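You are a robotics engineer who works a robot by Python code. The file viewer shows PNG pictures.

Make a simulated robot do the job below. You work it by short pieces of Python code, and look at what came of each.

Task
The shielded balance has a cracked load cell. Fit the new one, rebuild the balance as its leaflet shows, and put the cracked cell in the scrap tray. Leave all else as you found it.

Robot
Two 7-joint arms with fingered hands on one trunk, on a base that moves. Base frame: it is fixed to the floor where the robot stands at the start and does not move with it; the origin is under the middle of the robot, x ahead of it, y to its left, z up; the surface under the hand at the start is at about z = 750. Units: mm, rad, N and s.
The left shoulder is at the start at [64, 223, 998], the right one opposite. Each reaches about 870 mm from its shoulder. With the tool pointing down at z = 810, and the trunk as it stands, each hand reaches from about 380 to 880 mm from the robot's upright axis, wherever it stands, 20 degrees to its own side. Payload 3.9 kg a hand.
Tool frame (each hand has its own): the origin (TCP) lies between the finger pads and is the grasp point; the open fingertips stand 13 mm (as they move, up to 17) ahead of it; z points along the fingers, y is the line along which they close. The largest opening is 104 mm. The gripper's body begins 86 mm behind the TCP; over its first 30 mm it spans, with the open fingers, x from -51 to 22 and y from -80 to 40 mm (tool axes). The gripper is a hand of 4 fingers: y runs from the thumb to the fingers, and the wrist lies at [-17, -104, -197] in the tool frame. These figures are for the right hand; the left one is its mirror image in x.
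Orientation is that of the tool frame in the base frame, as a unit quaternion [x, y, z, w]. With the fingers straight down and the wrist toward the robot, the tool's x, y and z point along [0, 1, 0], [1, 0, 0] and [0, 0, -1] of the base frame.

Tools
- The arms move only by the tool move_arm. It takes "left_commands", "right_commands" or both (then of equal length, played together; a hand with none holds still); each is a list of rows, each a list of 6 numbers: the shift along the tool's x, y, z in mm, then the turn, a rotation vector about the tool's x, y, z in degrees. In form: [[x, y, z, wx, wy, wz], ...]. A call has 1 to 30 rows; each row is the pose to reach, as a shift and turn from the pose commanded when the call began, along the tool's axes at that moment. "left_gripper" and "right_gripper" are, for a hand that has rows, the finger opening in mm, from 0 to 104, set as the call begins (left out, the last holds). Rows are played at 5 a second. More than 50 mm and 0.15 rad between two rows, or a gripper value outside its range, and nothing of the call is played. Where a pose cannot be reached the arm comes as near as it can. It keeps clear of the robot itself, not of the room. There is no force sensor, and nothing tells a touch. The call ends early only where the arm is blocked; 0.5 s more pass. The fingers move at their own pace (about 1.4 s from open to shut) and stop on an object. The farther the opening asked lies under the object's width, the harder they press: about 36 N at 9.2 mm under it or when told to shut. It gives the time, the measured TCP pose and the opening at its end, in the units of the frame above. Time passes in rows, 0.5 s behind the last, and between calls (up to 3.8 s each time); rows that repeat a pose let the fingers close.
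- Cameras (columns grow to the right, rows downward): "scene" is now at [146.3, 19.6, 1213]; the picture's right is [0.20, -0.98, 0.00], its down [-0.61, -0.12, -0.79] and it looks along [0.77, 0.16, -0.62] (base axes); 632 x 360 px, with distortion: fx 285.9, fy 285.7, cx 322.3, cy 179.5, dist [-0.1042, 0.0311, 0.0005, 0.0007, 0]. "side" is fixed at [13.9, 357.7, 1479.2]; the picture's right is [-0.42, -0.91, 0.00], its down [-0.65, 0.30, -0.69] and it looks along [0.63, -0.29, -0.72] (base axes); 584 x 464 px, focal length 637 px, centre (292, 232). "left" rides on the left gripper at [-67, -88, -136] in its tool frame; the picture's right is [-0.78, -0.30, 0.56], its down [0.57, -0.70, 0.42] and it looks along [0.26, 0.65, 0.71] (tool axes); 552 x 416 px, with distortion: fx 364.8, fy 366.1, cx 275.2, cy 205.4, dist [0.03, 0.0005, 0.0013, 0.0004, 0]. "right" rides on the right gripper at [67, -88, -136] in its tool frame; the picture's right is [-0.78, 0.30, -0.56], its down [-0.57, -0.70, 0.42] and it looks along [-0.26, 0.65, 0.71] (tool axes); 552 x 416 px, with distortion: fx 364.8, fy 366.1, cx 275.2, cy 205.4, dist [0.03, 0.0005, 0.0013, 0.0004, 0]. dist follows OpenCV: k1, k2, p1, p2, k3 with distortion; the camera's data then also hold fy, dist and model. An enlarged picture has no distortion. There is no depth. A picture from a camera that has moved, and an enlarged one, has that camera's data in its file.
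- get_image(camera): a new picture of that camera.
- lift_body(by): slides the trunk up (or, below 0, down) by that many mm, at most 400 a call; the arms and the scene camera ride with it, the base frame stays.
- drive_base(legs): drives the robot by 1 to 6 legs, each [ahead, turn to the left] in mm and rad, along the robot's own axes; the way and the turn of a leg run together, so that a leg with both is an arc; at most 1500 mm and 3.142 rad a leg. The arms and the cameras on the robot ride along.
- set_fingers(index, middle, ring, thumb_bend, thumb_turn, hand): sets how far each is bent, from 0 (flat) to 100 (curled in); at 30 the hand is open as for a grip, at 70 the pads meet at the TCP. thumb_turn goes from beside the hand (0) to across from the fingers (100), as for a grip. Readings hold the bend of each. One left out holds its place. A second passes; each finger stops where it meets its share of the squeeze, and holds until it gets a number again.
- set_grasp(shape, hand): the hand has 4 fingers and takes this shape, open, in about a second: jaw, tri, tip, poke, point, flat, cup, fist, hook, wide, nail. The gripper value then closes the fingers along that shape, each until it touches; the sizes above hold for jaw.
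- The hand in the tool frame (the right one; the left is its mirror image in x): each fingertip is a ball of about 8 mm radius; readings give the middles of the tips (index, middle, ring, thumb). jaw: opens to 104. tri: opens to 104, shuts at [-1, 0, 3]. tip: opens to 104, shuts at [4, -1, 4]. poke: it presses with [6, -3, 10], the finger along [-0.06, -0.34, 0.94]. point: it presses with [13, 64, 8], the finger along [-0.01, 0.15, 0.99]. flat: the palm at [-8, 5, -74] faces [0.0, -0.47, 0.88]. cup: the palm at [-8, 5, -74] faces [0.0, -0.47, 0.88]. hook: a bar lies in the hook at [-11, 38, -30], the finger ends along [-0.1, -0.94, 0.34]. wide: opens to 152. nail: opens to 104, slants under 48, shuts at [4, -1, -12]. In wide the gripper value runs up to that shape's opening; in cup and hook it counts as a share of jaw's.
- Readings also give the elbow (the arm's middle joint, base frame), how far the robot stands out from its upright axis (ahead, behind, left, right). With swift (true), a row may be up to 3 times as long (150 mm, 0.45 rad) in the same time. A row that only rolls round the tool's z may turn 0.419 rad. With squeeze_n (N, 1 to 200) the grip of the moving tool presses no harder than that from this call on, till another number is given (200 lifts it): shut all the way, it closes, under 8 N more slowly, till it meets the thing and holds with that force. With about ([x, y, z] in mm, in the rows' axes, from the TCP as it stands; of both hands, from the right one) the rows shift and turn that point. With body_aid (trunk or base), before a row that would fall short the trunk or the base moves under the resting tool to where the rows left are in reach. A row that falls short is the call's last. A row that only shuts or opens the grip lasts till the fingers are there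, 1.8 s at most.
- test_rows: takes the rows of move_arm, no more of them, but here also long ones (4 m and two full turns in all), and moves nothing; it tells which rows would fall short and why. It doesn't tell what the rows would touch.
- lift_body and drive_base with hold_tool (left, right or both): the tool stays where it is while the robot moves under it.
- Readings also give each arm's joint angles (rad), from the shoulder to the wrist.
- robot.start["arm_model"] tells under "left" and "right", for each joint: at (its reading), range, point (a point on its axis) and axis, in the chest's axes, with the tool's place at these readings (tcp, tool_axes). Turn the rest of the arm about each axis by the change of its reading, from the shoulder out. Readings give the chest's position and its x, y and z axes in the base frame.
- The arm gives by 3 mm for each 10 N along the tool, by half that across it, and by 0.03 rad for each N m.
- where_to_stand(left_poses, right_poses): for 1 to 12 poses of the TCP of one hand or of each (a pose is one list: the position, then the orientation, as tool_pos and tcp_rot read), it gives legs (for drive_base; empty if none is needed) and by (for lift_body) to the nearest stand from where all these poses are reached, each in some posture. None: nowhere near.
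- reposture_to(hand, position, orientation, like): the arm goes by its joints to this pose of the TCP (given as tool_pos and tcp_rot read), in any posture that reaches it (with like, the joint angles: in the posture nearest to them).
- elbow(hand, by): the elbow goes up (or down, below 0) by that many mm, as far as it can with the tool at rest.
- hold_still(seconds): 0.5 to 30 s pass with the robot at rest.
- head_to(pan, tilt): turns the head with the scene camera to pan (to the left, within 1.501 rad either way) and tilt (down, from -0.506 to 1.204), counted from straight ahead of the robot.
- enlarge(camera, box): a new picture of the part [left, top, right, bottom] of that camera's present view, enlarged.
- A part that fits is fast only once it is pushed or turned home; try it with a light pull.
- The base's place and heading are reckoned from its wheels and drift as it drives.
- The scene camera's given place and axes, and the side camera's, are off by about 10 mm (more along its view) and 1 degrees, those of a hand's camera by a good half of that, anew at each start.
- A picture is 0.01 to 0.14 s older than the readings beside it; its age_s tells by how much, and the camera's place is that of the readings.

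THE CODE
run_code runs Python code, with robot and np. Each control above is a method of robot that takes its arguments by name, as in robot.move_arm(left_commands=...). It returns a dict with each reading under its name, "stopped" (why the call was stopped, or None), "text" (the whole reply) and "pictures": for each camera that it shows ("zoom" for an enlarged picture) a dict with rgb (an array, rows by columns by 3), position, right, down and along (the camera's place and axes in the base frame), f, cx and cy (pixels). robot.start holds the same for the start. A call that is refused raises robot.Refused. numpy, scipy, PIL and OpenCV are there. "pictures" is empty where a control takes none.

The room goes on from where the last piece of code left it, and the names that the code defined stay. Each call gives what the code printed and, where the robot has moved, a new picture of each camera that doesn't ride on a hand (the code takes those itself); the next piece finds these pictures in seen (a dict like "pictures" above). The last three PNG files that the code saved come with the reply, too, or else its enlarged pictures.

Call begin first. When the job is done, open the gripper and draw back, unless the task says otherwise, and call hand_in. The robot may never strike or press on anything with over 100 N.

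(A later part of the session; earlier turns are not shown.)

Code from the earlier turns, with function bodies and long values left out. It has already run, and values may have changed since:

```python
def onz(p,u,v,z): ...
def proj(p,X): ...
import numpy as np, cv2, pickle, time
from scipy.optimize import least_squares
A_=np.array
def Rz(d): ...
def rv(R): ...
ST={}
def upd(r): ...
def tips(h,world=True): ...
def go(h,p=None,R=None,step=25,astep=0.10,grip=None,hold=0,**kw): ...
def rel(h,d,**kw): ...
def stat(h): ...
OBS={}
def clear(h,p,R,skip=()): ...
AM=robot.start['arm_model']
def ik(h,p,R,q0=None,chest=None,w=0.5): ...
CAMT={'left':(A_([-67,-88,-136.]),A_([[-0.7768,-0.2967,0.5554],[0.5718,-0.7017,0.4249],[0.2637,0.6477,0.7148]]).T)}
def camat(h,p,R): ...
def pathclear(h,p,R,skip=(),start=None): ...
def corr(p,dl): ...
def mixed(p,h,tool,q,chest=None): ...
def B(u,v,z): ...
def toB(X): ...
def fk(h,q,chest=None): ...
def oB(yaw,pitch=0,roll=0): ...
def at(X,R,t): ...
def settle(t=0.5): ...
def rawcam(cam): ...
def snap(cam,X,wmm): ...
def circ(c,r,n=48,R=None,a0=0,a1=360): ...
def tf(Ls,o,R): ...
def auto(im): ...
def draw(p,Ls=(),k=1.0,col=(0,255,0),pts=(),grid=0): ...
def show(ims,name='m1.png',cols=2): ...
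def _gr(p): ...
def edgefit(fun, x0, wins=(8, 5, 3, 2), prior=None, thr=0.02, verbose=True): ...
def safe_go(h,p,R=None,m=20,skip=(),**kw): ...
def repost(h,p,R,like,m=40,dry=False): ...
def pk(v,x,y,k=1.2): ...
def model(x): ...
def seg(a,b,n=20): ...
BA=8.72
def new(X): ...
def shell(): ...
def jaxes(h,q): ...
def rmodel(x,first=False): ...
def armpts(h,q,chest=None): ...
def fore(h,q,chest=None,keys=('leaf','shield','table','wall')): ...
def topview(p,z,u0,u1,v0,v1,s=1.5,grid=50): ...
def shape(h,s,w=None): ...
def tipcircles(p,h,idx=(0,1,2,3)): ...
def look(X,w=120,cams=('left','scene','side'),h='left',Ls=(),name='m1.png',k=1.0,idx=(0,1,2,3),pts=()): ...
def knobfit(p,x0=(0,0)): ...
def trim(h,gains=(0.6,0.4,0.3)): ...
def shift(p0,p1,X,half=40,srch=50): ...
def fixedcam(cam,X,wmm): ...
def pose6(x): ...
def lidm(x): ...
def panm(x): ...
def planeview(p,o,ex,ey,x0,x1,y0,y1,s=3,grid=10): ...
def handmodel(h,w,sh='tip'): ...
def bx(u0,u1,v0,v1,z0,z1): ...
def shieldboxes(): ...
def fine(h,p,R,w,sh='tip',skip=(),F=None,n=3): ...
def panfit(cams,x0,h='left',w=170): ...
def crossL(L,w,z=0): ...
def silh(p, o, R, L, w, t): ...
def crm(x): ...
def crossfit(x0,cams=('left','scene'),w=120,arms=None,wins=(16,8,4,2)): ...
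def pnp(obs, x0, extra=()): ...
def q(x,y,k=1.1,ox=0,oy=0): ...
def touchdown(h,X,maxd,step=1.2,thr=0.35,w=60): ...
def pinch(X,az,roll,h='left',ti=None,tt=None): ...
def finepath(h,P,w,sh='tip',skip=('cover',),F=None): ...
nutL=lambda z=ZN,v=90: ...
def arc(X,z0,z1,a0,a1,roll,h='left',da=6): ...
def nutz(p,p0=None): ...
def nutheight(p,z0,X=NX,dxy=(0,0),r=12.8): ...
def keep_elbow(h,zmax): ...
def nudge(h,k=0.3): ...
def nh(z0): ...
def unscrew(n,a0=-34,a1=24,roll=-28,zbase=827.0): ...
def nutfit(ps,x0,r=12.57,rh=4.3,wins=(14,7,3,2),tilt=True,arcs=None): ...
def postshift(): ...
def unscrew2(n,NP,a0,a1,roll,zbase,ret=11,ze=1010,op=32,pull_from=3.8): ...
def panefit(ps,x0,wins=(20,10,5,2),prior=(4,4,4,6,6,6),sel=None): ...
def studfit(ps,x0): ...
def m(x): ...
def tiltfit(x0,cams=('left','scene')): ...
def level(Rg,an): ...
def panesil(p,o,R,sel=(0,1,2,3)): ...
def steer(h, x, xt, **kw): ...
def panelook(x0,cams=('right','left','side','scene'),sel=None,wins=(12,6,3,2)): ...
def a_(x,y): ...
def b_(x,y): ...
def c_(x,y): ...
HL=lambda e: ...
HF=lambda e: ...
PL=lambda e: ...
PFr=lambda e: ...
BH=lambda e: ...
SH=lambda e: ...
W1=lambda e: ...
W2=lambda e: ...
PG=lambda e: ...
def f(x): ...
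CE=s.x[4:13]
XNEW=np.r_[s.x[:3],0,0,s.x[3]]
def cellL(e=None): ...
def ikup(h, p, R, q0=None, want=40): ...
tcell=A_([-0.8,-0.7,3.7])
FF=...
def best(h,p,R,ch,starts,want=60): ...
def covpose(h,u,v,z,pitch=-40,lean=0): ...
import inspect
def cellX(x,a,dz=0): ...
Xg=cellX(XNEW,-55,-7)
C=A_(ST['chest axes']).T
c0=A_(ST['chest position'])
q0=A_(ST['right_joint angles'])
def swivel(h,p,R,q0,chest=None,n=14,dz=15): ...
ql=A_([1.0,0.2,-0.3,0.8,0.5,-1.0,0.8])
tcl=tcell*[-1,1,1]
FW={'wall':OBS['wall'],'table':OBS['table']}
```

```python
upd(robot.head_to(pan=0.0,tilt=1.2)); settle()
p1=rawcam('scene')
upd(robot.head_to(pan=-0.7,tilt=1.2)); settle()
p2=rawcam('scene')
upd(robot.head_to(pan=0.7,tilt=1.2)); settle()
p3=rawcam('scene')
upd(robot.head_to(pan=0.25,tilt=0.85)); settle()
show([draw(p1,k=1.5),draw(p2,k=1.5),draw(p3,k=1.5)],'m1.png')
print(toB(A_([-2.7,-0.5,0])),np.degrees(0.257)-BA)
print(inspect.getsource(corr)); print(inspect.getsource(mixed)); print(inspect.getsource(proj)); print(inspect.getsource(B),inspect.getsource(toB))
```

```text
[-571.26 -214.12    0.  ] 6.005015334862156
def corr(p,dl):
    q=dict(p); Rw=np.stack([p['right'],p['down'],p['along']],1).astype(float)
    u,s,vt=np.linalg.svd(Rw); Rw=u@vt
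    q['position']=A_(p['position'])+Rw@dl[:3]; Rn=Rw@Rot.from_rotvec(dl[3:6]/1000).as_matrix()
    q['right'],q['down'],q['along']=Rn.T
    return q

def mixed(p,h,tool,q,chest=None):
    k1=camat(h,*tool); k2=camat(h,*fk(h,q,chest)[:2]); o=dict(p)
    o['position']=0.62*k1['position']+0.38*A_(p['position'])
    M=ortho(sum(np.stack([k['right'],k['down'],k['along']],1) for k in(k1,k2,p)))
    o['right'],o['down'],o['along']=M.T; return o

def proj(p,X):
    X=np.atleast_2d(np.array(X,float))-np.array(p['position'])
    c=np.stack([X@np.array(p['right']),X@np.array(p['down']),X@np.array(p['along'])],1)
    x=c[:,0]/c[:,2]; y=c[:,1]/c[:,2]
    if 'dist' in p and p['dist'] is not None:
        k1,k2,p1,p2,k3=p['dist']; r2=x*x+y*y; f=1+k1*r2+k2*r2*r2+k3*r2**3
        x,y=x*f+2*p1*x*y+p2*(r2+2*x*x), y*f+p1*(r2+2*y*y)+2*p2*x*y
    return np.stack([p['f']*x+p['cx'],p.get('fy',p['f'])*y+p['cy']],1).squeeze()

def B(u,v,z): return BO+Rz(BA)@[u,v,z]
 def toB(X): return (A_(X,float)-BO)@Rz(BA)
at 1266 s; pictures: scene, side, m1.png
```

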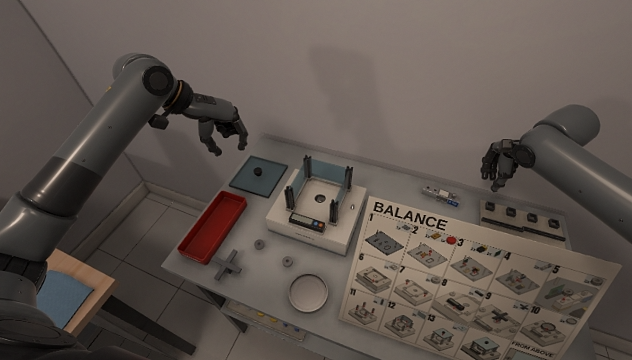

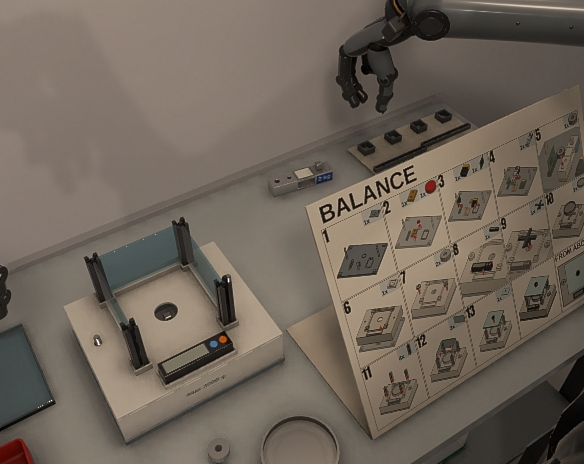

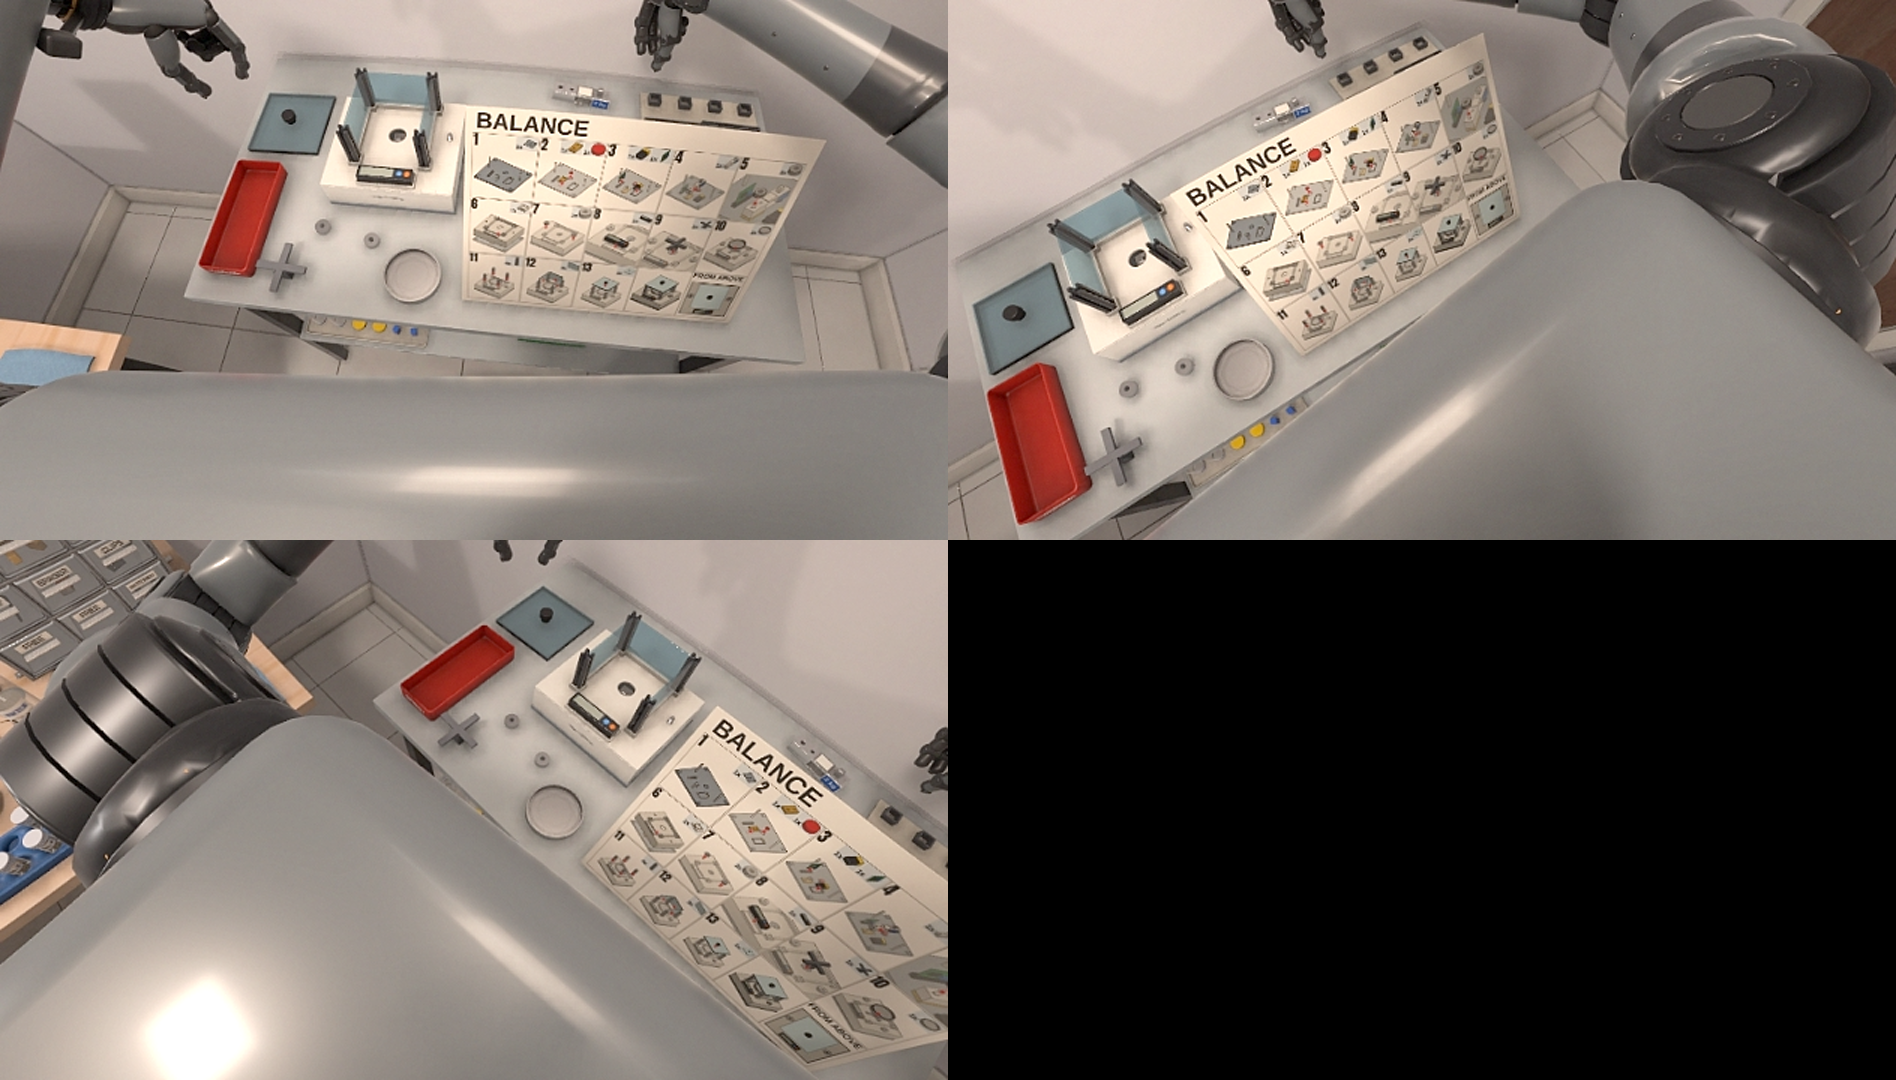

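```python
print('wood table corner',[np.round(toB(onz(p3,312/1.5,(697-540)/1.5,z))) for z in(750,850,900)],[np.round(toB(onz(p1,128/1.5,335/1.5,z))) for z in(750,850,900)])
ax=A_([-2.7,-0.5,0])
for hd in (10,15,20,25,30):
  for cz in (1220,1280):
    for pit in (0,-5):
        p,R=at(Xg,oB(XNEW[5]+90,pit),tcell); ch=(A_([c0[0],c0[1],cz]),Rz(hd)@C)
        o=swivel('right',p,R,q0,ch,dz=20)
        print(hd,cz,pit,[(a,b) for a,b,e,_ in o if e<1.5][::2],o[0][3],o[len(o)//2][3])
```

```text
wood table corner [array([-379.,  412.,  750.]), array([-394.,  323.,  850.]), array([-402.,  278.,  900.])] [array([-378.,  399.,  750.]), array([-391.,  306.,  850.]), array([-397.,  260.,  900.])]
10 1220 0 [(1057, -48), (1097, -28), (1137, -4), (1177, 16), (1217, 34)] [ 0.7   0.68 -0.98  1.16  0.39 -0.94  1.28] [ 1.14  0.84 -1.8   1.23  0.69 -0.71  1.74]
10 1220 -5 [(1067, -37), (1107, -13), (1147, 11), (1187, 30), (1226, 46)] [ 0.76  0.67 -1.    1.1   0.54 -0.96  1.19] [ 1.2   0.81 -1.86  1.18  0.92 -0.68  1.6 ]
10 1280 0 [(1100, -34), (1140, -10), (1180, 12), (1220, 32)] [ 0.71  0.55 -1.05  0.9   0.34 -0.78  1.32] [ 1.08  0.67 -1.9   0.98  0.69 -0.59  1.81]
10 1280 -5 [(1111, -16), (1151, 7), (1191, 27), (1225, 42)] [ 0.77  0.54 -1.08  0.84  0.53 -0.8   1.2 ] [ 1.15  0.63 -2.    0.93  0.98 -0.53  1.65]
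15 1220 0 [(1058, -44), (1098, -26), (1138, -1), (1178, 20), (1218, 38)] [ 0.6   0.8  -0.91  1.26  0.38 -0.96  1.32] [ 1.05  0.98 -1.72  1.32  0.63 -0.74  1.77]
15 1220 -5 [(1068, -37), (1108, -10), (1148, 14), (1187, 34), (1227, 51)] [ 0.65  0.8  -0.93  1.22  0.53 -0.98  1.23] [ 1.11  0.96 -1.76  1.28  0.83 -0.71  1.64]
15 1280 0 [(1098, -32), (1138, -8), (1178, 14), (1218, 35), (1240, 47)] [ 0.6   0.67 -0.96  1.03  0.31 -0.81  1.35] [ 0.97  0.83 -1.75  1.09  0.58 -0.64  1.82]
15 1280 -5 [(1107, -17), (1147, 8), (1187, 30), (1227, 48), (1240, 54)] [ 0.66  0.67 -0.99  0.98  0.49 -0.83  1.24] [ 1.03  0.81 -1.81  1.05  0.82 -0.6   1.67]
20 1220 0 [(1063, -42), (1103, -21), (1142, 4), (1182, 25), (1222, 43), (1243, 53)] [ 0.48  0.9  -0.84  1.35  0.38 -0.96  1.35] [ 0.96  1.12 -1.65  1.41  0.58 -0.75  1.8 ]
20 1220 -5 [(1072, -33), (1112, -5), (1152, 19), (1192, 39), (1232, 56)] [ 0.54  0.91 -0.86  1.31  0.53 -0.98  1.27] [ 1.03  1.1  -1.7   1.37  0.78 -0.72  1.68]
20 1280 0 [(1099, -30), (1139, -6), (1179, 18), (1219, 39), (1250, 57)] [ 0.49  0.78 -0.88  1.13  0.3  -0.83  1.38] [ 0.86  0.97 -1.63  1.19  0.51 -0.67  1.84]
20 1280 -5 [(1108, -15), (1148, 11), (1188, 33), (1228, 52), (1251, 64)] [ 0.55  0.79 -0.91  1.1   0.47 -0.85  1.28] [ 0.93  0.95 -1.69  1.16  0.73 -0.63  1.7 ]
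25 1220 0 [(1070, -40), (1110, -15), (1150, 9), (1190, 30), (1230, 49)] [ 0.36  1.   -0.75  1.43  0.38 -0.96  1.4 ] [ 0.86  1.25 -1.59  1.48  0.54 -0.75  1.85]
25 1220 -5 [(1080, -26), (1120, 1), (1160, 25), (1200, 45), (1240, 62)] [ 0.42  1.02 -0.79  1.4   0.54 -0.97  1.32] [ 0.94  1.24 -1.66  1.45  0.74 -0.71  1.73]
25 1280 0 [(1103, -27), (1143, -2), (1183, 22), (1223, 43), (1258, 65)] [ 0.37  0.87 -0.8   1.22  0.29 -0.83  1.42] [ 0.75  1.09 -1.53  1.27  0.46 -0.68  1.87]
25 1280 -5 [(1112, -11), (1152, 15), (1192, 37), (1232, 57), (1260, 73)] [ 0.43  0.89 -0.84  1.19  0.47 -0.85  1.32] [ 0.82  1.08 -1.6   1.24  0.67 -0.64  1.74]
30 1220 0 [(1088, -30), (1128, -3), (1168, 20), (1208, 40), (1248, 60)] [ 0.23  1.12 -0.7   1.5   0.4  -0.93  1.47] [ 0.81  1.37 -1.62  1.54  0.51 -0.71  1.94]
30 1220 -5 [(1099, -12), (1139, 14), (1179, 36), (1219, 55), (1256, 72)] [ 0.3   1.15 -0.76  1.47  0.57 -0.93  1.39] [ 0.75  1.35 -1.48  1.51  0.7  -0.72  1.73]
30 1280 0 [(1109, -23), (1149, 2), (1189, 26), (1229, 48), (1265, 72)] [ 0.24  0.95 -0.7   1.29  0.29 -0.83  1.45] [ 0.62  1.19 -1.43  1.33  0.42 -0.67  1.91]
30 1280 -5 [(1119, -6), (1159, 20), (1199, 42), (1239, 62), (1267, 80)] [ 0.3   0.98 -0.75  1.26  0.47 -0.84  1.36] [ 0.71  1.2  -1.52  1.31  0.62 -0.63  1.79]
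at 1266 s; pictures: none, as the robot has not moved
```

```python
Xg=cellX(XNEW,-55,-6)
pN,RN=at(Xg,oB(XNEW[5]+90,-6),tcell)
pa=pN+[0,0,130]
print(pathclear('right',pa,RN), fore('right',ST['right_joint angles']))
upd(robot.elbow(hand='right',by=50.)); stat('right'); print(fore('right',ST['right_joint angles']))
go('right',pa,RN,grip=40); stat('right'); print(fore('right',ST['right_joint angles']))
r=upd(robot.elbow(hand='right',by=80.)); print(r['text'][:300]); stat('right'); print(fore('right',ST['right_joint angles']))
for d in (-15,-15,15,15):
    rel('right',[0,0,d],step=8); stat('right'); print(fore('right',ST['right_joint angles']))
```

```text
(-8.013799770865852, 'wall') (68, 'leaf')
right pos [699.2, -75.3, 924.5] err [-1.19  2.39 -0.3 ] [-0.06 -0.31  0.13] w 26.2 bend [60.0, 60.0, 95.0, 60.0, 100.0] elb [380.9, -347.8, 1194.4] q [1.021, 1.121, -1.185, 1.635, 1.126, -0.972, 0.688]
(87, 'leaf')
right pos [753.4, 34.8, 900.9] err [ 0.31 -0.15  0.69] [ 0.18 -0.17 -0.01] w 38.9 bend [55.0, 55.0, 95.0, 56.0, 100.0] elb [419.8, -224.1, 1155.9] q [1.157, 0.67, -1.274, 1.201, 0.871, -1.089, 1.185]
(63, 'leaf')
clock: 1270.6
left_tool_pos: [431.7, 473.1, 1001.0]
left_tcp_rot: [0.872, 0.49, 0.001, 0.0]
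left_width: 31.7
left_shape: tip
left_bend: [57.0, 93.0, 95.0, 58.0, 100.0]
left_fingertips: [[-8.7, 23.5, 4.6], [11.0, -3.8, -45.8], [30.4, -6.7, -55.4], [-0.8, -25.6, 2.9]]
left_joint angles: [0.201, 1.04, 
right pos [755.1, 35.2, 899.4] err [ 2.01  0.25 -0.81] [ 0.19 -0.16  0.07] w 38.9 bend [55.0, 55.0, 95.0, 56.0, 100.0] elb [433.8, -207.1, 1239.3] q [1.501, 0.714, -1.852, 1.246, 1.216, -0.829, 1.374]
(85, 'wall')
right pos [753.9, 35.0, 884.9] err [ 0.81  0.05 -0.31] [ 0.11 -0.08  0.07] w 38.9 bend [55.0, 55.0, 95.0, 56.0, 100.0] elb [433.3, -204.6, 1228.3] q [1.475, 0.691, -1.852, 1.218, 1.197, -0.815, 1.382]
(85, 'wall')
right pos [754.0, 36.8, 869.7] err [ 0.91  1.85 -0.51] [ 0.11 -0.08  0.07] w 38.9 bend [55.0, 55.0, 95.0, 56.0, 100.0] elb [432.1, -201.8, 1218.2] q [1.447, 0.668, -1.854, 1.187, 1.18, -0.796, 1.389]
(77, 'leaf')
right pos [752.0, 34.8, 884.7] err [-1.09 -0.15 -0.51] [ 0.11 -0.08  0.07] w 38.9 bend [55.0, 55.0, 95.0, 56.0, 100.0] elb [431.3, -207.3, 1226.8] q [1.47, 0.7, -1.841, 1.23, 1.185, -0.822, 1.386]
(87, 'wall')
right pos [753.5, 34.5, 899.8] err [ 0.41 -0.45 -0.41] [ 0.19 -0.16  0.07] w 38.9 bend [55.0, 55.0, 95.0, 56.0, 100.0] elb [432.9, -209.7, 1244.4] q [1.504, 0.721, -1.855, 1.262, 1.21, -0.829, 1.384]
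(88, 'wall')
at 1274 s; pictures: scene, side
```

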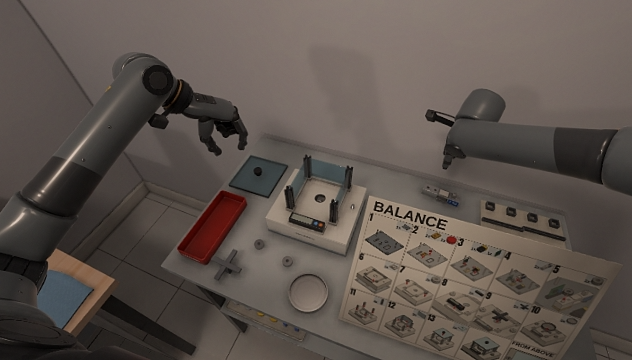

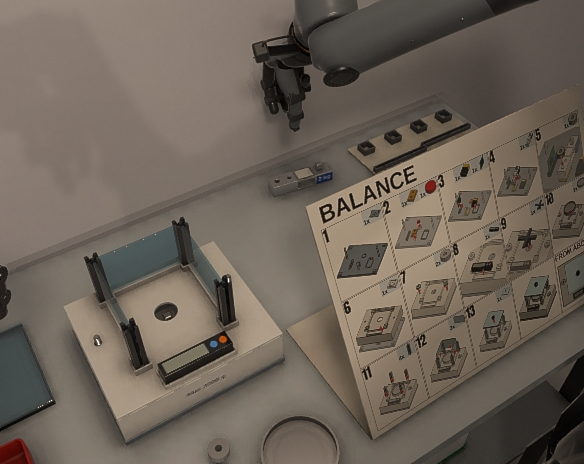

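```python
for yaw,pit,cv_,cz in((-60,25,300,1060),(-50,20,300,1080),(-55,30,330,1060),(-45,25,280,1070)):
    R=oB(yaw,pit); camp=B(-107,cv_,cz); p=camp-R@CAMT['left'][0]; c=camat('left',p,R)
    q_,e=ik('left',p,R); print(yaw,pit,np.round(toB(p)),'px',np.round(proj(c,B(-107,-330,1030))),np.round(proj(c,Xg)),round(e,1),np.round(q_,2),pathclear('left',p,R),fore('left',q_),np.round(toB(fk('left',q_)[2][3])))
```

```text
-60 25 [ 20. 215. 974.] px [ 500. -170.] [382. 136.] 0.0 [ 0.57  0.78  0.13  1.16  1.68 -1.55 -1.2 ] (116.1284430600785, 'shield') (241, 'wall') [-369.  221. 1074.]
-50 20 [ 27. 244. 982.] px [ 641. -335.] [426.  79.] 0.0 [ 0.54  0.84  0.1   1.24  1.61 -1.43 -1.04] (118.15341320484256, 'shield') (247, 'wall') [-382.  233. 1080.]
-55 30 [ 31. 250. 986.] px [ 581. -181.] [435. 136.] 0.0 [ 0.63  0.79  0.2   1.01  1.69 -1.55 -1.25] (119.26126703205222, 'shield') (246, 'wall') [-360.  223. 1087.]
-45 25 [ 37. 230. 984.] px [ 768. -388.] [476.  90.] 0.0 [ 0.47  0.8   0.14  1.33  1.61 -1.31 -0.98] (118.04495347378548, 'shield') (253, 'wall') [-396.  228. 1063.]
at 1274 s; pictures: none, as the robot has not moved
```

```python
res=[]
Xl=B(-107,-390,1030)
for yaw in(-100,-85,-70,-55):
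  for pit in(35,45,55):
    for rol in(-30,-15,0,15,30):
      R=oB(yaw,pit,rol); camp=B(-107,270,1035); p=camp-R@CAMT['left'][0]; c=camat('left',p,R); uv=proj(c,Xl); uv2=proj(c,Xg)
      if not(60<uv[0]<490 and 40<uv[1]<380): continue
      q_,e=ik('left',p,R); rg=A_(AM['left']['range']); m=min((q_-rg[:,0]).min(),(rg[:,1]-q_).min())
      print(yaw,pit,rol,np.round(toB(p)),np.round(uv),np.round(uv2),round(e,1),round(m,2),np.round(q_,2),round(clear('left',p,R)[0]))
```

```text
-100 35 -30 [-144.  115.  962.] [137. 150.] [-17. 399.] 3.2 0.03 [ 1.15  1.05 -1.41  1.    2.83 -1.98 -1.63] 93
-100 35 -15 [-105.  110.  964.] [199. 142.] [119. 378.] 0.0 0.03 [ 0.75  0.94 -0.53  1.07  2.36 -1.98 -1.45] 85
-100 35 0 [-67. 111. 974.] [254. 122.] [223. 352.] 0.0 0.03 [ 0.61  0.74 -0.04  1.16  2.02 -1.98 -1.42] 91
-100 35 15 [-32. 117. 992.] [305.  90.] [313. 320.] 0.0 0.15 [ 0.56  0.69  0.12  1.24  1.94 -1.86 -1.51] 105
-100 35 30 [  -4.  130. 1016.] [353.  44.] [399. 279.] 0.0 0.31 [ 0.5   0.68  0.21  1.33  1.93 -1.7  -1.61] 129
-100 45 -30 [-146.  105.  990.] [158. 214.] [-14. 486.] 19.4 0.03 [ 0.97  1.11 -1.09  1.12  2.83 -1.98 -1.51] 109
-100 45 -15 [-107.  100.  992.] [229. 199.] [136. 447.] 0.0 0.03 [ 0.88  1.01 -0.8   0.98  2.7  -1.98 -1.54] 86
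-100 45 0 [ -69.  102. 1001.] [293. 173.] [250. 410.] 0.0 0.03 [ 0.63  0.76 -0.06  1.09  2.22 -1.98 -1.4 ] 88
-100 45 15 [ -33.  112. 1017.] [354. 134.] [349. 372.] 0.0 0.08 [ 0.59  0.61  0.26  1.18  1.97 -1.93 -1.43] 105
-100 45 30 [  -4.  128. 1038.] [414.  80.] [445. 327.] 0.0 0.25 [ 0.53  0.61  0.32  1.26  1.97 -1.76 -1.54] 131
-100 55 -30 [-147.  100. 1020.] [177. 278.] [-24. 598.] 35.9 0.03 [ 0.74  1.09 -0.71  1.21  2.83 -1.98 -1.35] 114
-100 55 -15 [-108.   95. 1022.] [257. 256.] [148. 532.] 9.7 0.03 [ 0.82  1.02 -0.71  1.01  2.83 -1.98 -1.49] 93
-100 55 0 [ -69.   99. 1029.] [331. 225.] [275. 482.] 0.0 0.03 [ 0.66  0.79 -0.11  1.01  2.43 -1.98 -1.39] 95
-100 55 15 [ -34.  111. 1042.] [402. 180.] [385. 437.] 0.0 0.08 [ 0.6   0.61  0.27  1.1   2.12 -1.93 -1.38] 112
-100 55 30 [  -4.  130. 1059.] [477. 118.] [496. 388.] 0.0 0.23 [ 0.56  0.57  0.4   1.19  2.05 -1.78 -1.47] 138
-85 35 -30 [-103.  111.  962.] [236. 124.] [109. 330.] 0.0 0.03 [ 0.77  0.9  -0.54  0.96  2.4  -1.98 -1.27] 75
-85 35 -15 [-64. 116. 964.] [287.  96.] [207. 311.] 0.0 0.03 [ 0.63  0.7  -0.01  1.07  1.97 -1.98 -1.25] 84
-85 35 0 [-27. 126. 974.] [334.  55.] [291. 283.] 0.0 0.16 [ 0.59  0.66  0.13  1.16  1.85 -1.85 -1.34] 99
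-85 45 -30 [-102.  101.  990.] [254. 187.] [122. 404.] 0.1 0.03 [ 0.87  0.97 -0.79  0.89  2.73 -1.98 -1.37] 89
-85 45 -15 [-63. 106. 992.] [315. 156.] [231. 374.] 0.0 0.03 [ 0.64  0.71 -0.01  1.02  2.15 -1.98 -1.24] 86
-85 45 0 [ -26.  118. 1001.] [375. 112.] [324. 340.] 0.0 0.12 [ 0.6   0.61  0.23  1.11  1.94 -1.89 -1.31] 101
-85 45 15 [   5.  136. 1017.] [434.  49.] [413. 298.] 0.0 0.29 [ 0.55  0.61  0.3   1.21  1.9  -1.72 -1.41] 125
-85 55 -30 [-102.   95. 1020.] [272. 248.] [132. 493.] 7.9 0.03 [ 0.8   0.97 -0.67  0.94  2.83 -1.98 -1.34] 94
-85 55 -15 [ -63.  101. 1022.] [344. 214.] [254. 450.] 0.0 0.03 [ 0.65  0.73 -0.02  0.96  2.34 -1.98 -1.24] 91
-85 55 0 [ -26.  115. 1029.] [415. 167.] [359. 408.] 0.0 0.11 [ 0.61  0.6   0.28  1.06  2.06 -1.9  -1.28] 106
-70 35 -30 [-62. 117. 962.] [332.  98.] [205. 288.] 0.0 0.03 [ 0.64  0.66  0.06  0.99  1.94 -1.98 -1.06] 75
-70 35 -15 [-25. 132. 964.] [384.  46.] [285. 262.] 0.0 0.18 [ 0.6   0.65  0.15  1.08  1.82 -1.83 -1.17] 87
-70 45 -30 [-59. 108. 990.] [347. 160.] [223. 356.] 0.0 0.03 [ 0.64  0.66  0.08  0.96  2.1  -1.98 -1.07] 84
-70 45 -15 [-22. 123. 992.] [410. 109.] [314. 324.] 0.0 0.14 [ 0.61  0.6   0.24  1.05  1.91 -1.86 -1.17] 98
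-70 55 -30 [ -57.  103. 1020.] [365. 219.] [242. 435.] 0.0 0.03 [ 0.65  0.67  0.08  0.93  2.26 -1.98 -1.09] 90
-70 55 -15 [ -20.  118. 1022.] [440. 168.] [345. 395.] 0.0 0.13 [ 0.62  0.58  0.32  1.02  2.01 -1.88 -1.16] 102
-55 35 -30 [-24. 134. 962.] [442.  69.] [292. 260.] 0.0 0.2 [ 0.6   0.63  0.18  1.01  1.84 -1.8  -0.99] 82
-55 45 -30 [-18. 126. 990.] [454. 129.] [313. 325.] 0.0 0.18 [ 0.61  0.59  0.27  1.    1.91 -1.83 -1.02] 95
-55 55 -30 [ -15.  121. 1020.] [472. 186.] [339. 398.] 0.0 0.15 [ 0.62  0.55  0.36  0.98  1.99 -1.85 -1.04] 100
at 1274 s; pictures: none, as the robot has not moved
```

```python
Rv=oB(-100,45,22); pv=B(-107,280,1035)-Rv@CAMT['left'][0]
safe_go('left',pv,Rv); stat('left')
go('right',pN+[0,0,70],RN,step=10); stat('right'); print(fore('right',ST['right_joint angles']))
settle()
def armsil(p,h):
    X,r=armpts(h,ST[h+'_joint angles']); out=[]
    for t,rr in zip(X,r):
        d=t-p['position']; d/=np.linalg.norm(d); a=np.cross(d,[0,0,1.]); a/=np.linalg.norm(a); out.append(circ(t,rr,24,np.stack([a,np.cross(d,a),d],1)))
    return out
LE=[seg(B(-107,-139,1014),B(-107,-560,1014))]
pl=rawcam('left'); pz=snap('left',B(-107,-390,1050),330); pr=snap('right',Xg,150)
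show([draw(pl,LE,1.4),draw(pz,LE+armsil(pz,'right')[::2],1.4),draw(pr,tf(cellL(),*pose6(XNEW))+tipcircles(pr,'right'),1.4)])
```

```text
left pos [490.1, 422.4, 1025.7] err [-1.24  0.24 -0.11] [-0.05 -0.15 -0.06] w 31.7 bend [57.0, 93.0, 95.0, 58.0, 100.0] elb [140.7, 441.7, 1058.6] q [0.571, 0.684, 0.213, 1.164, 2.054, -1.827, -1.529]
right pos [752.7, 36.2, 840.0] err [-0.39  1.25 -0.21] [ 0.11 -0.08  0.07] w 38.9 bend [55.0, 55.0, 95.0, 56.0, 100.0] elb [432.9, -192.1, 1200.9] q [1.395, 0.625, -1.862, 1.127, 1.148, -0.761, 1.403]
(57, 'leaf')
at 1279 s; pictures: scene, side, m1.png
```

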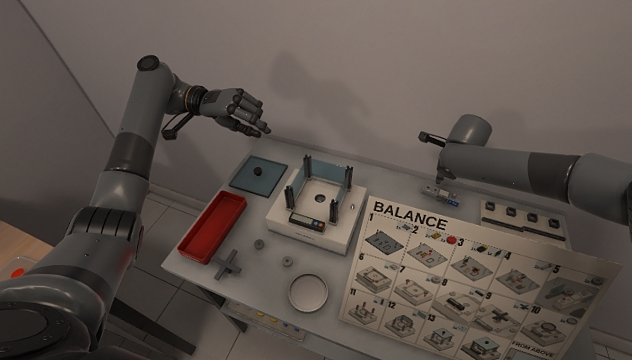

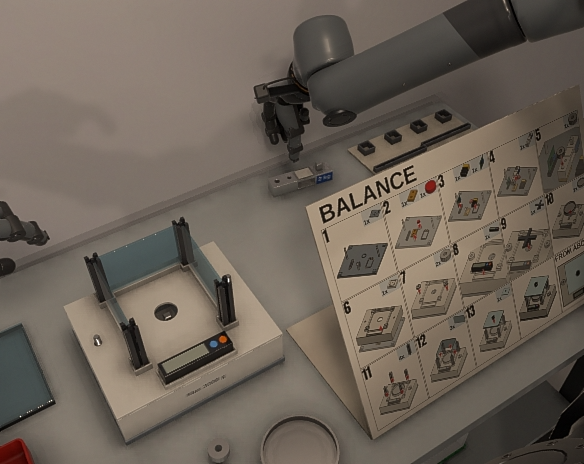

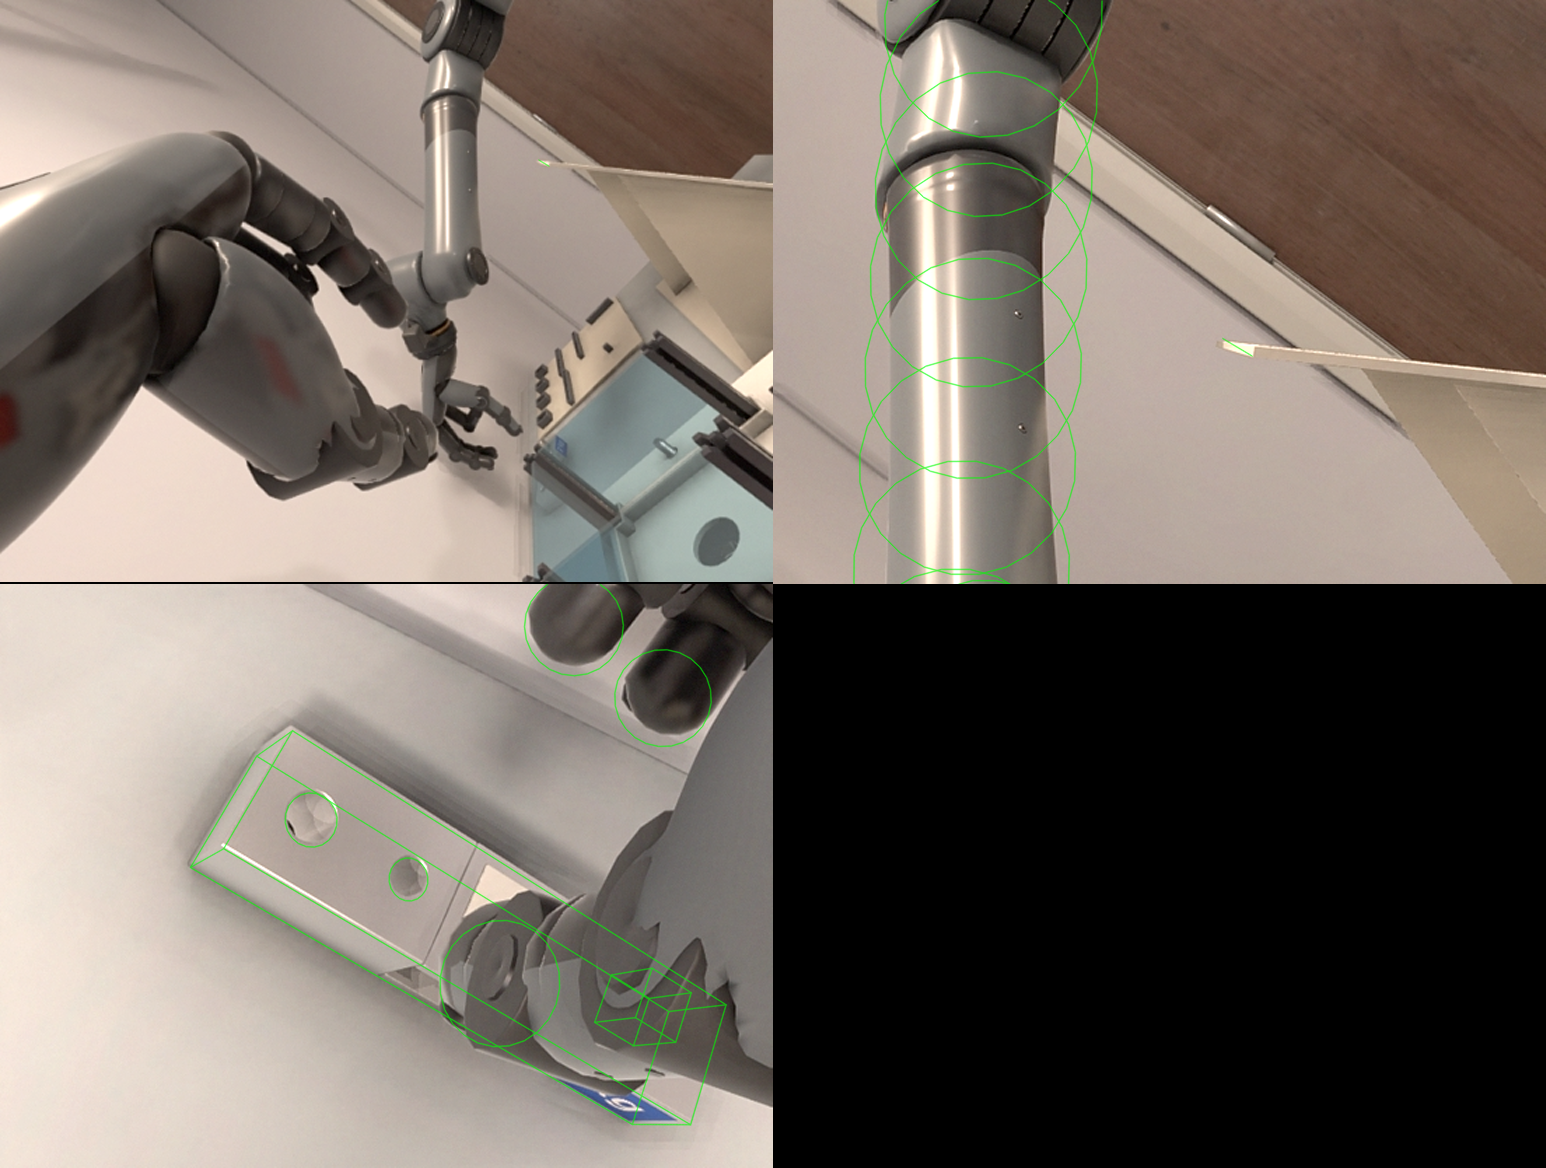

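```python
upd(robot.elbow(hand='right',by=20.)); stat('right'); print(fore('right',ST['right_joint angles']))
for z in (45,22):
    go('right',pN+[0,0,z],RN,step=8); stat('right'); print(fore('right',ST['right_joint angles']))
trim('right',(0.6,0.3))
pz=snap('left',B(-107,-390,1050),330); pr=snap('right',Xg,130); pd=snap('side',Xg,160); pl=snap('left',Xg+[0,0,40],260)
Lc=tf(cellL(),*pose6(XNEW))
show([draw(pz,LE,1.2),draw(pr,Lc+tipcircles(pr,'right'),1.2),draw(pd,Lc+tipcircles(pd,'right'),1.2),draw(pl,[],1.2)])
print(np.round([toB(t) for t in tips('right')],1),toB(Xg))
```

```text
right pos [752.2, 36.0, 840.1] err [-0.89  1.05 -0.11] [0.19 0.   0.07] w 38.9 bend [55.0, 55.0, 95.0, 56.0, 100.0] elb [436.6, -172.6, 1225.2] q [1.492, 0.579, -2.066, 1.122, 1.271, -0.654, 1.466]
(64, 'leaf')
right pos [752.3, 35.4, 813.7] err [-0.79  0.45 -1.51] [ 0.1  -0.08 -0.01] w 38.9 bend [55.0, 55.0, 95.0, 56.0, 100.0] elb [431.4, -164.4, 1205.5] q [1.433, 0.532, -2.063, 1.044, 1.251, -0.63, 1.464]
(46, 'leaf')
right pos [752.2, 36.5, 791.3] err [-0.89  1.55 -0.91] [ 0.11 -0.08  0.07] w 38.9 bend [55.0, 55.0, 95.0, 56.0, 100.0] elb [424.0, -159.7, 1184.3] q [1.381, 0.483, -2.056, 0.96, 1.25, -0.609, 1.447]
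(30, 'leaf')
[[ 210.2 -289.5  785.4]
 [ 206.2 -308.8  785. ]
 [ 175.  -323.5  846.4]
 [ 152.1 -290.2  791.5]] [ 179.98 -294.29  766.61]
at 1285 s; pictures: scene, side, m1.png
```

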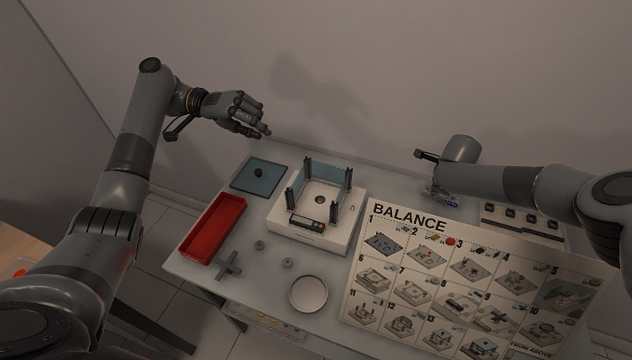

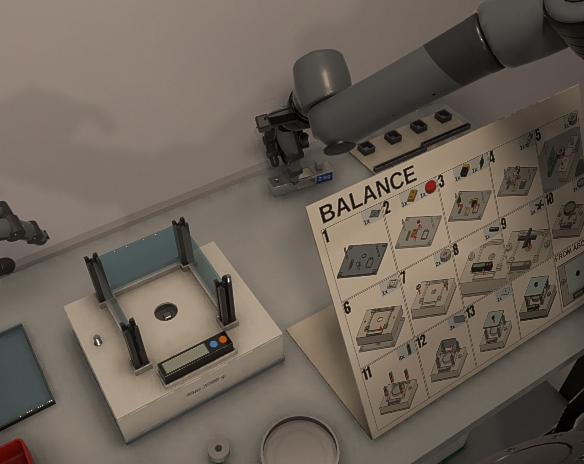

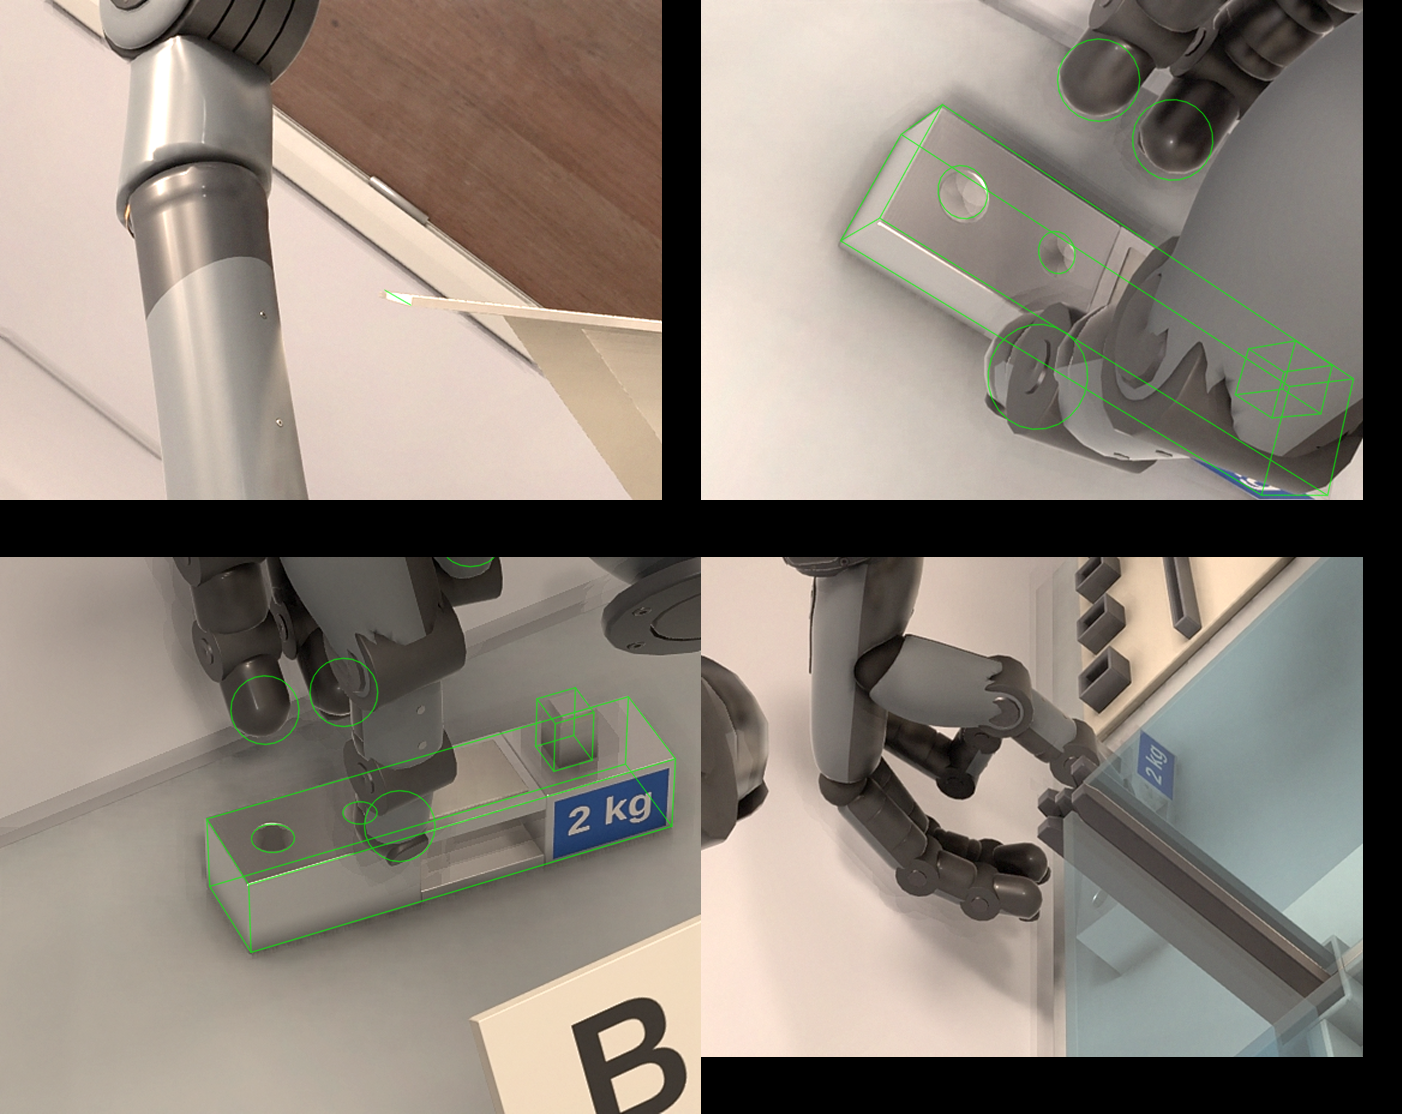

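```python
Xg=cellX(XNEW,-57,-7)
pN,RN=at(Xg,oB(XNEW[5]+90,-2.5),tcell)
upd(robot.elbow(hand='right',by=10.)); 
go('right',pN+[0,0,12],RN,step=5); stat('right'); print(fore('right',ST['right_joint angles']))
go('right',pN,RN,step=4); trim('right',(0.6,0.3)); stat('right'); print(fore('right',ST['right_joint angles']))
print(np.round([toB(t) for t in tips('right')],1),toB(Xg))
pz=snap('left',B(-107,-390,1050),330); pr=snap('right',Xg,130); pd=snap('side',Xg,160)
show([draw(pz,LE,1.2),draw(pr,Lc+tipcircles(pr,'right'),1.2),draw(pd,Lc+tipcircles(pd,'right'),1.2)])
```

```text
right pos [753.6, 36.5, 781.1] err [ 0.75 -0.45 -0.17] [-0.16  0.09 -0.08] w 38.9 bend [55.0, 55.0, 95.0, 56.0, 100.0] elb [425.7, -157.4, 1182.9] q [1.388, 0.475, -2.138, 0.986, 1.126, -0.565, 1.62]
(17, 'leaf')
right pos [752.9, 38.0, 770.6] err [0.05 1.05 1.33] [-0.15  0.09  0.08] w 38.9 bend [55.0, 55.0, 95.0, 56.0, 100.0] elb [424.9, -156.4, 1170.4] q [1.358, 0.447, -2.135, 0.939, 1.124, -0.555, 1.613]
(8, 'leaf')
[[ 210.6 -286.1  765.3]
 [ 206.7 -305.4  764.9]
 [ 172.  -319.3  824.6]
 [ 152.3 -286.7  768.1]] [ 180.27 -292.31  765.61]
at 1290 s; pictures: scene, side, m1.png
```

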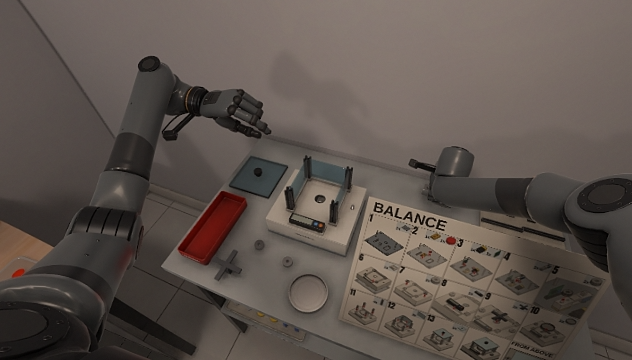

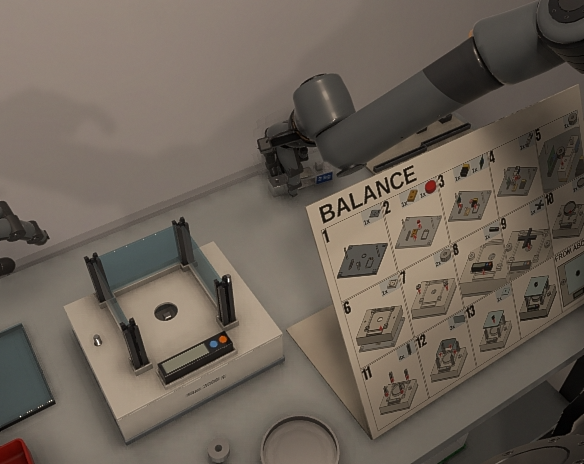

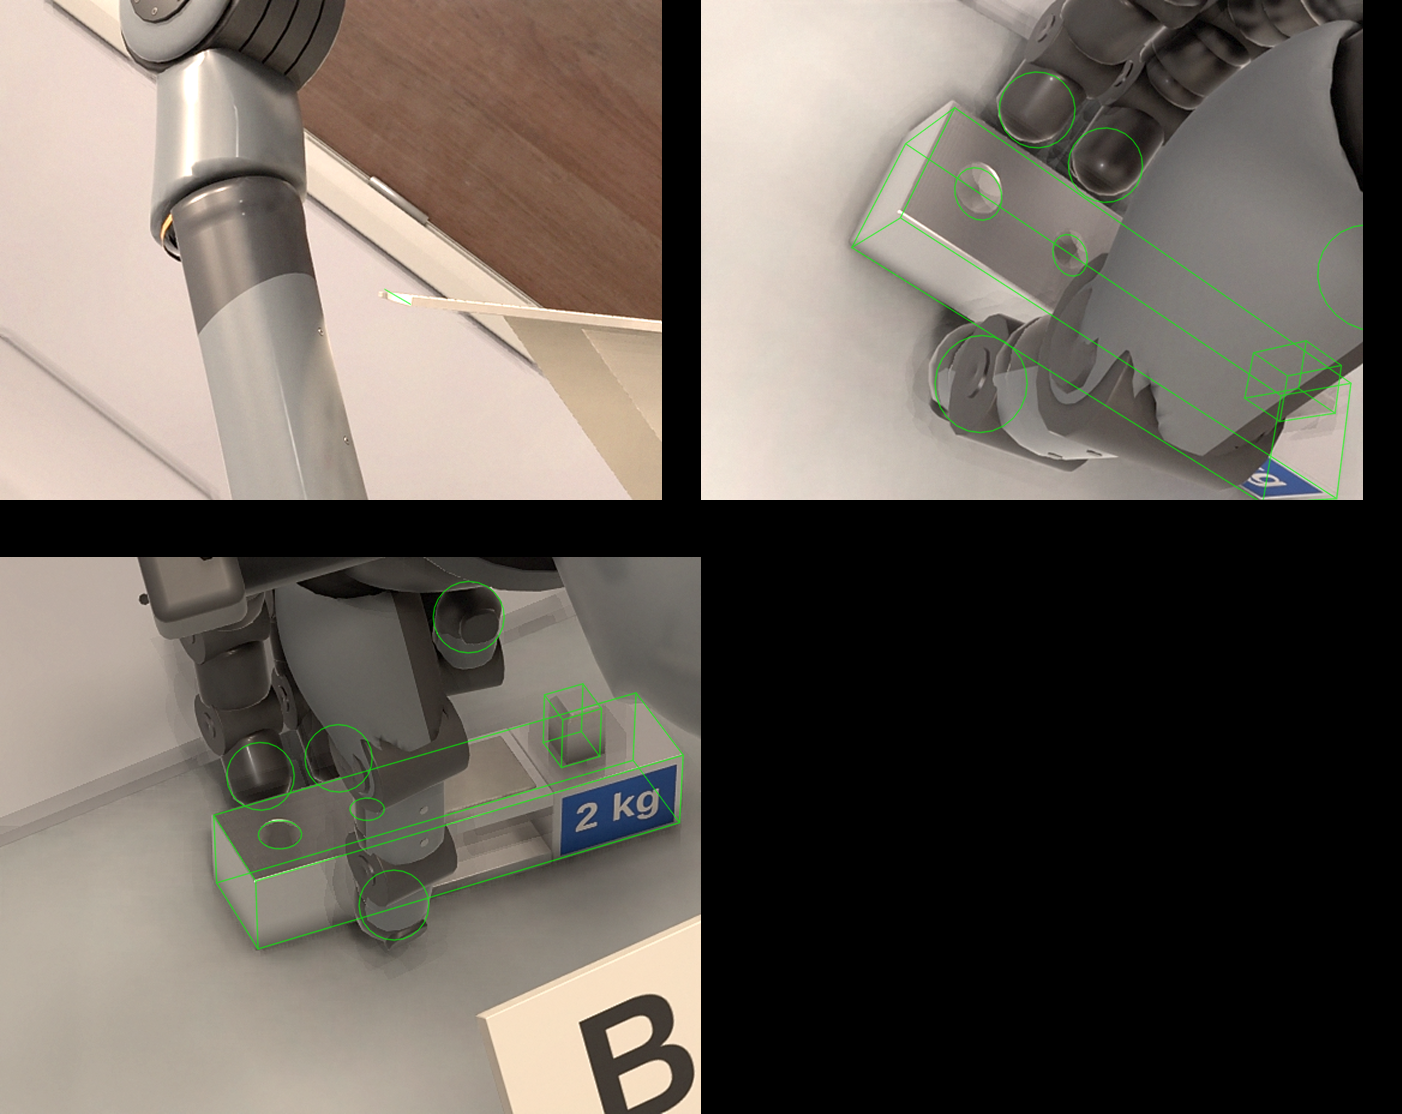

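```python
go('right',pN+[0,0,-1],RN); go('right',grip=0,squeeze_n=20); settle(); stat('right')
print(np.round([toB(t) for t in tips('right')],1))
rel('right',[0,0,16],step=4); settle(); stat('right'); print(fore('right',ST['right_joint angles']))
def cellmodel(x,ps,e=None):
    # visible edges only (by facing)
    e=CE if e is None else e; o,R=pose6(x); out=[]
    lo=A_([-e[0],-e[2],-e[3]]); hi=A_([e[1],e[2],0])
    for p in ps:
        c=(p['position']-o)@R
        vis=lambda ax,s:(c[ax]>hi[ax]) if s else (c[ax]<lo[ax])
        for ax in range(3):
            i,j=[k for k in range(3) if k!=ax]
            for s in(0,1):
                for t in(0,1):
                    if vis(i,s) or vis(j,t):
                        a=np.zeros(3); a[i]=(lo,hi)[s][i]; a[j]=(lo,hi)[t][j]; b=a.copy(); a[ax]=lo[ax]+1; b[ax]=hi[ax]-1
                        out.append((p,seg(a,b,int((b[ax]-a[ax])/2.5))@R.T+o))
        out+=[(p,circ((-e[4],0,0),5,20)@R.T+o),(p,circ((-e[5],0,0),4,20)@R.T+o)]
    return out
def cellfit(ps,x0,wins=(12,6,3,2),prior=(4,4,4,5,5,5)):
    x0=A_(x0,float); M0=cellmodel(x0,ps); o0,R0=pose6(x0); loc=[(p,(l-o0)@R0) for p,l in M0]
    def m(x):
        o,R=pose6(x); return [(p,l@R.T+o) for p,l in loc]
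    x=edgefit(m,x0,wins=wins,prior=prior,thr=0.015); print('cell',np.round(x,2)); return x,m(x)
def drawfit(ps,M_,k=1.2,extra=()): return [draw(p,[l for q_,l in M_ if q_ is p]+list(extra),k) for p in ps]
x0=XNEW+[0,0,15,0,0,0]; cc=cellX(x0,-35,-8)
ps=[snap('right',cc,150),snap('side',cc,160)]
xc,M_=cellfit(ps,x0); show(drawfit(ps,M_))
```

```text
right pos [753.0, 38.0, 770.6] err [0.15 1.05 2.33] [0.01 0.09 0.08] w 21.7 bend [62.0, 62.0, 100.0, 62.0, 100.0] elb [424.9, -156.4, 1170.4] q [1.358, 0.447, -2.135, 0.939, 1.122, -0.555, 1.614]
[[ 201.5 -285.8  766.3]
 [ 198.2 -303.9  765.9]
 [ 172.9 -319.5  832.2]
 [ 163.6 -287.6  767.8]]
right pos [751.4, 38.2, 783.8] err [-1.45  1.25 -0.47] [-0.07  0.17  0.08] w 21.1 bend [62.0, 62.0, 100.0, 62.0, 100.0] elb [428.2, -162.4, 1185.2] q [1.393, 0.489, -2.122, 1.009, 1.108, -0.578, 1.628]
(19, 'leaf')
fit n 317 of 450 med px 0.8
cell [ 171.79 -347.34  785.25    0.5     5.21  -98.52]
at 1293 s; pictures: scene, side, m1.png
```

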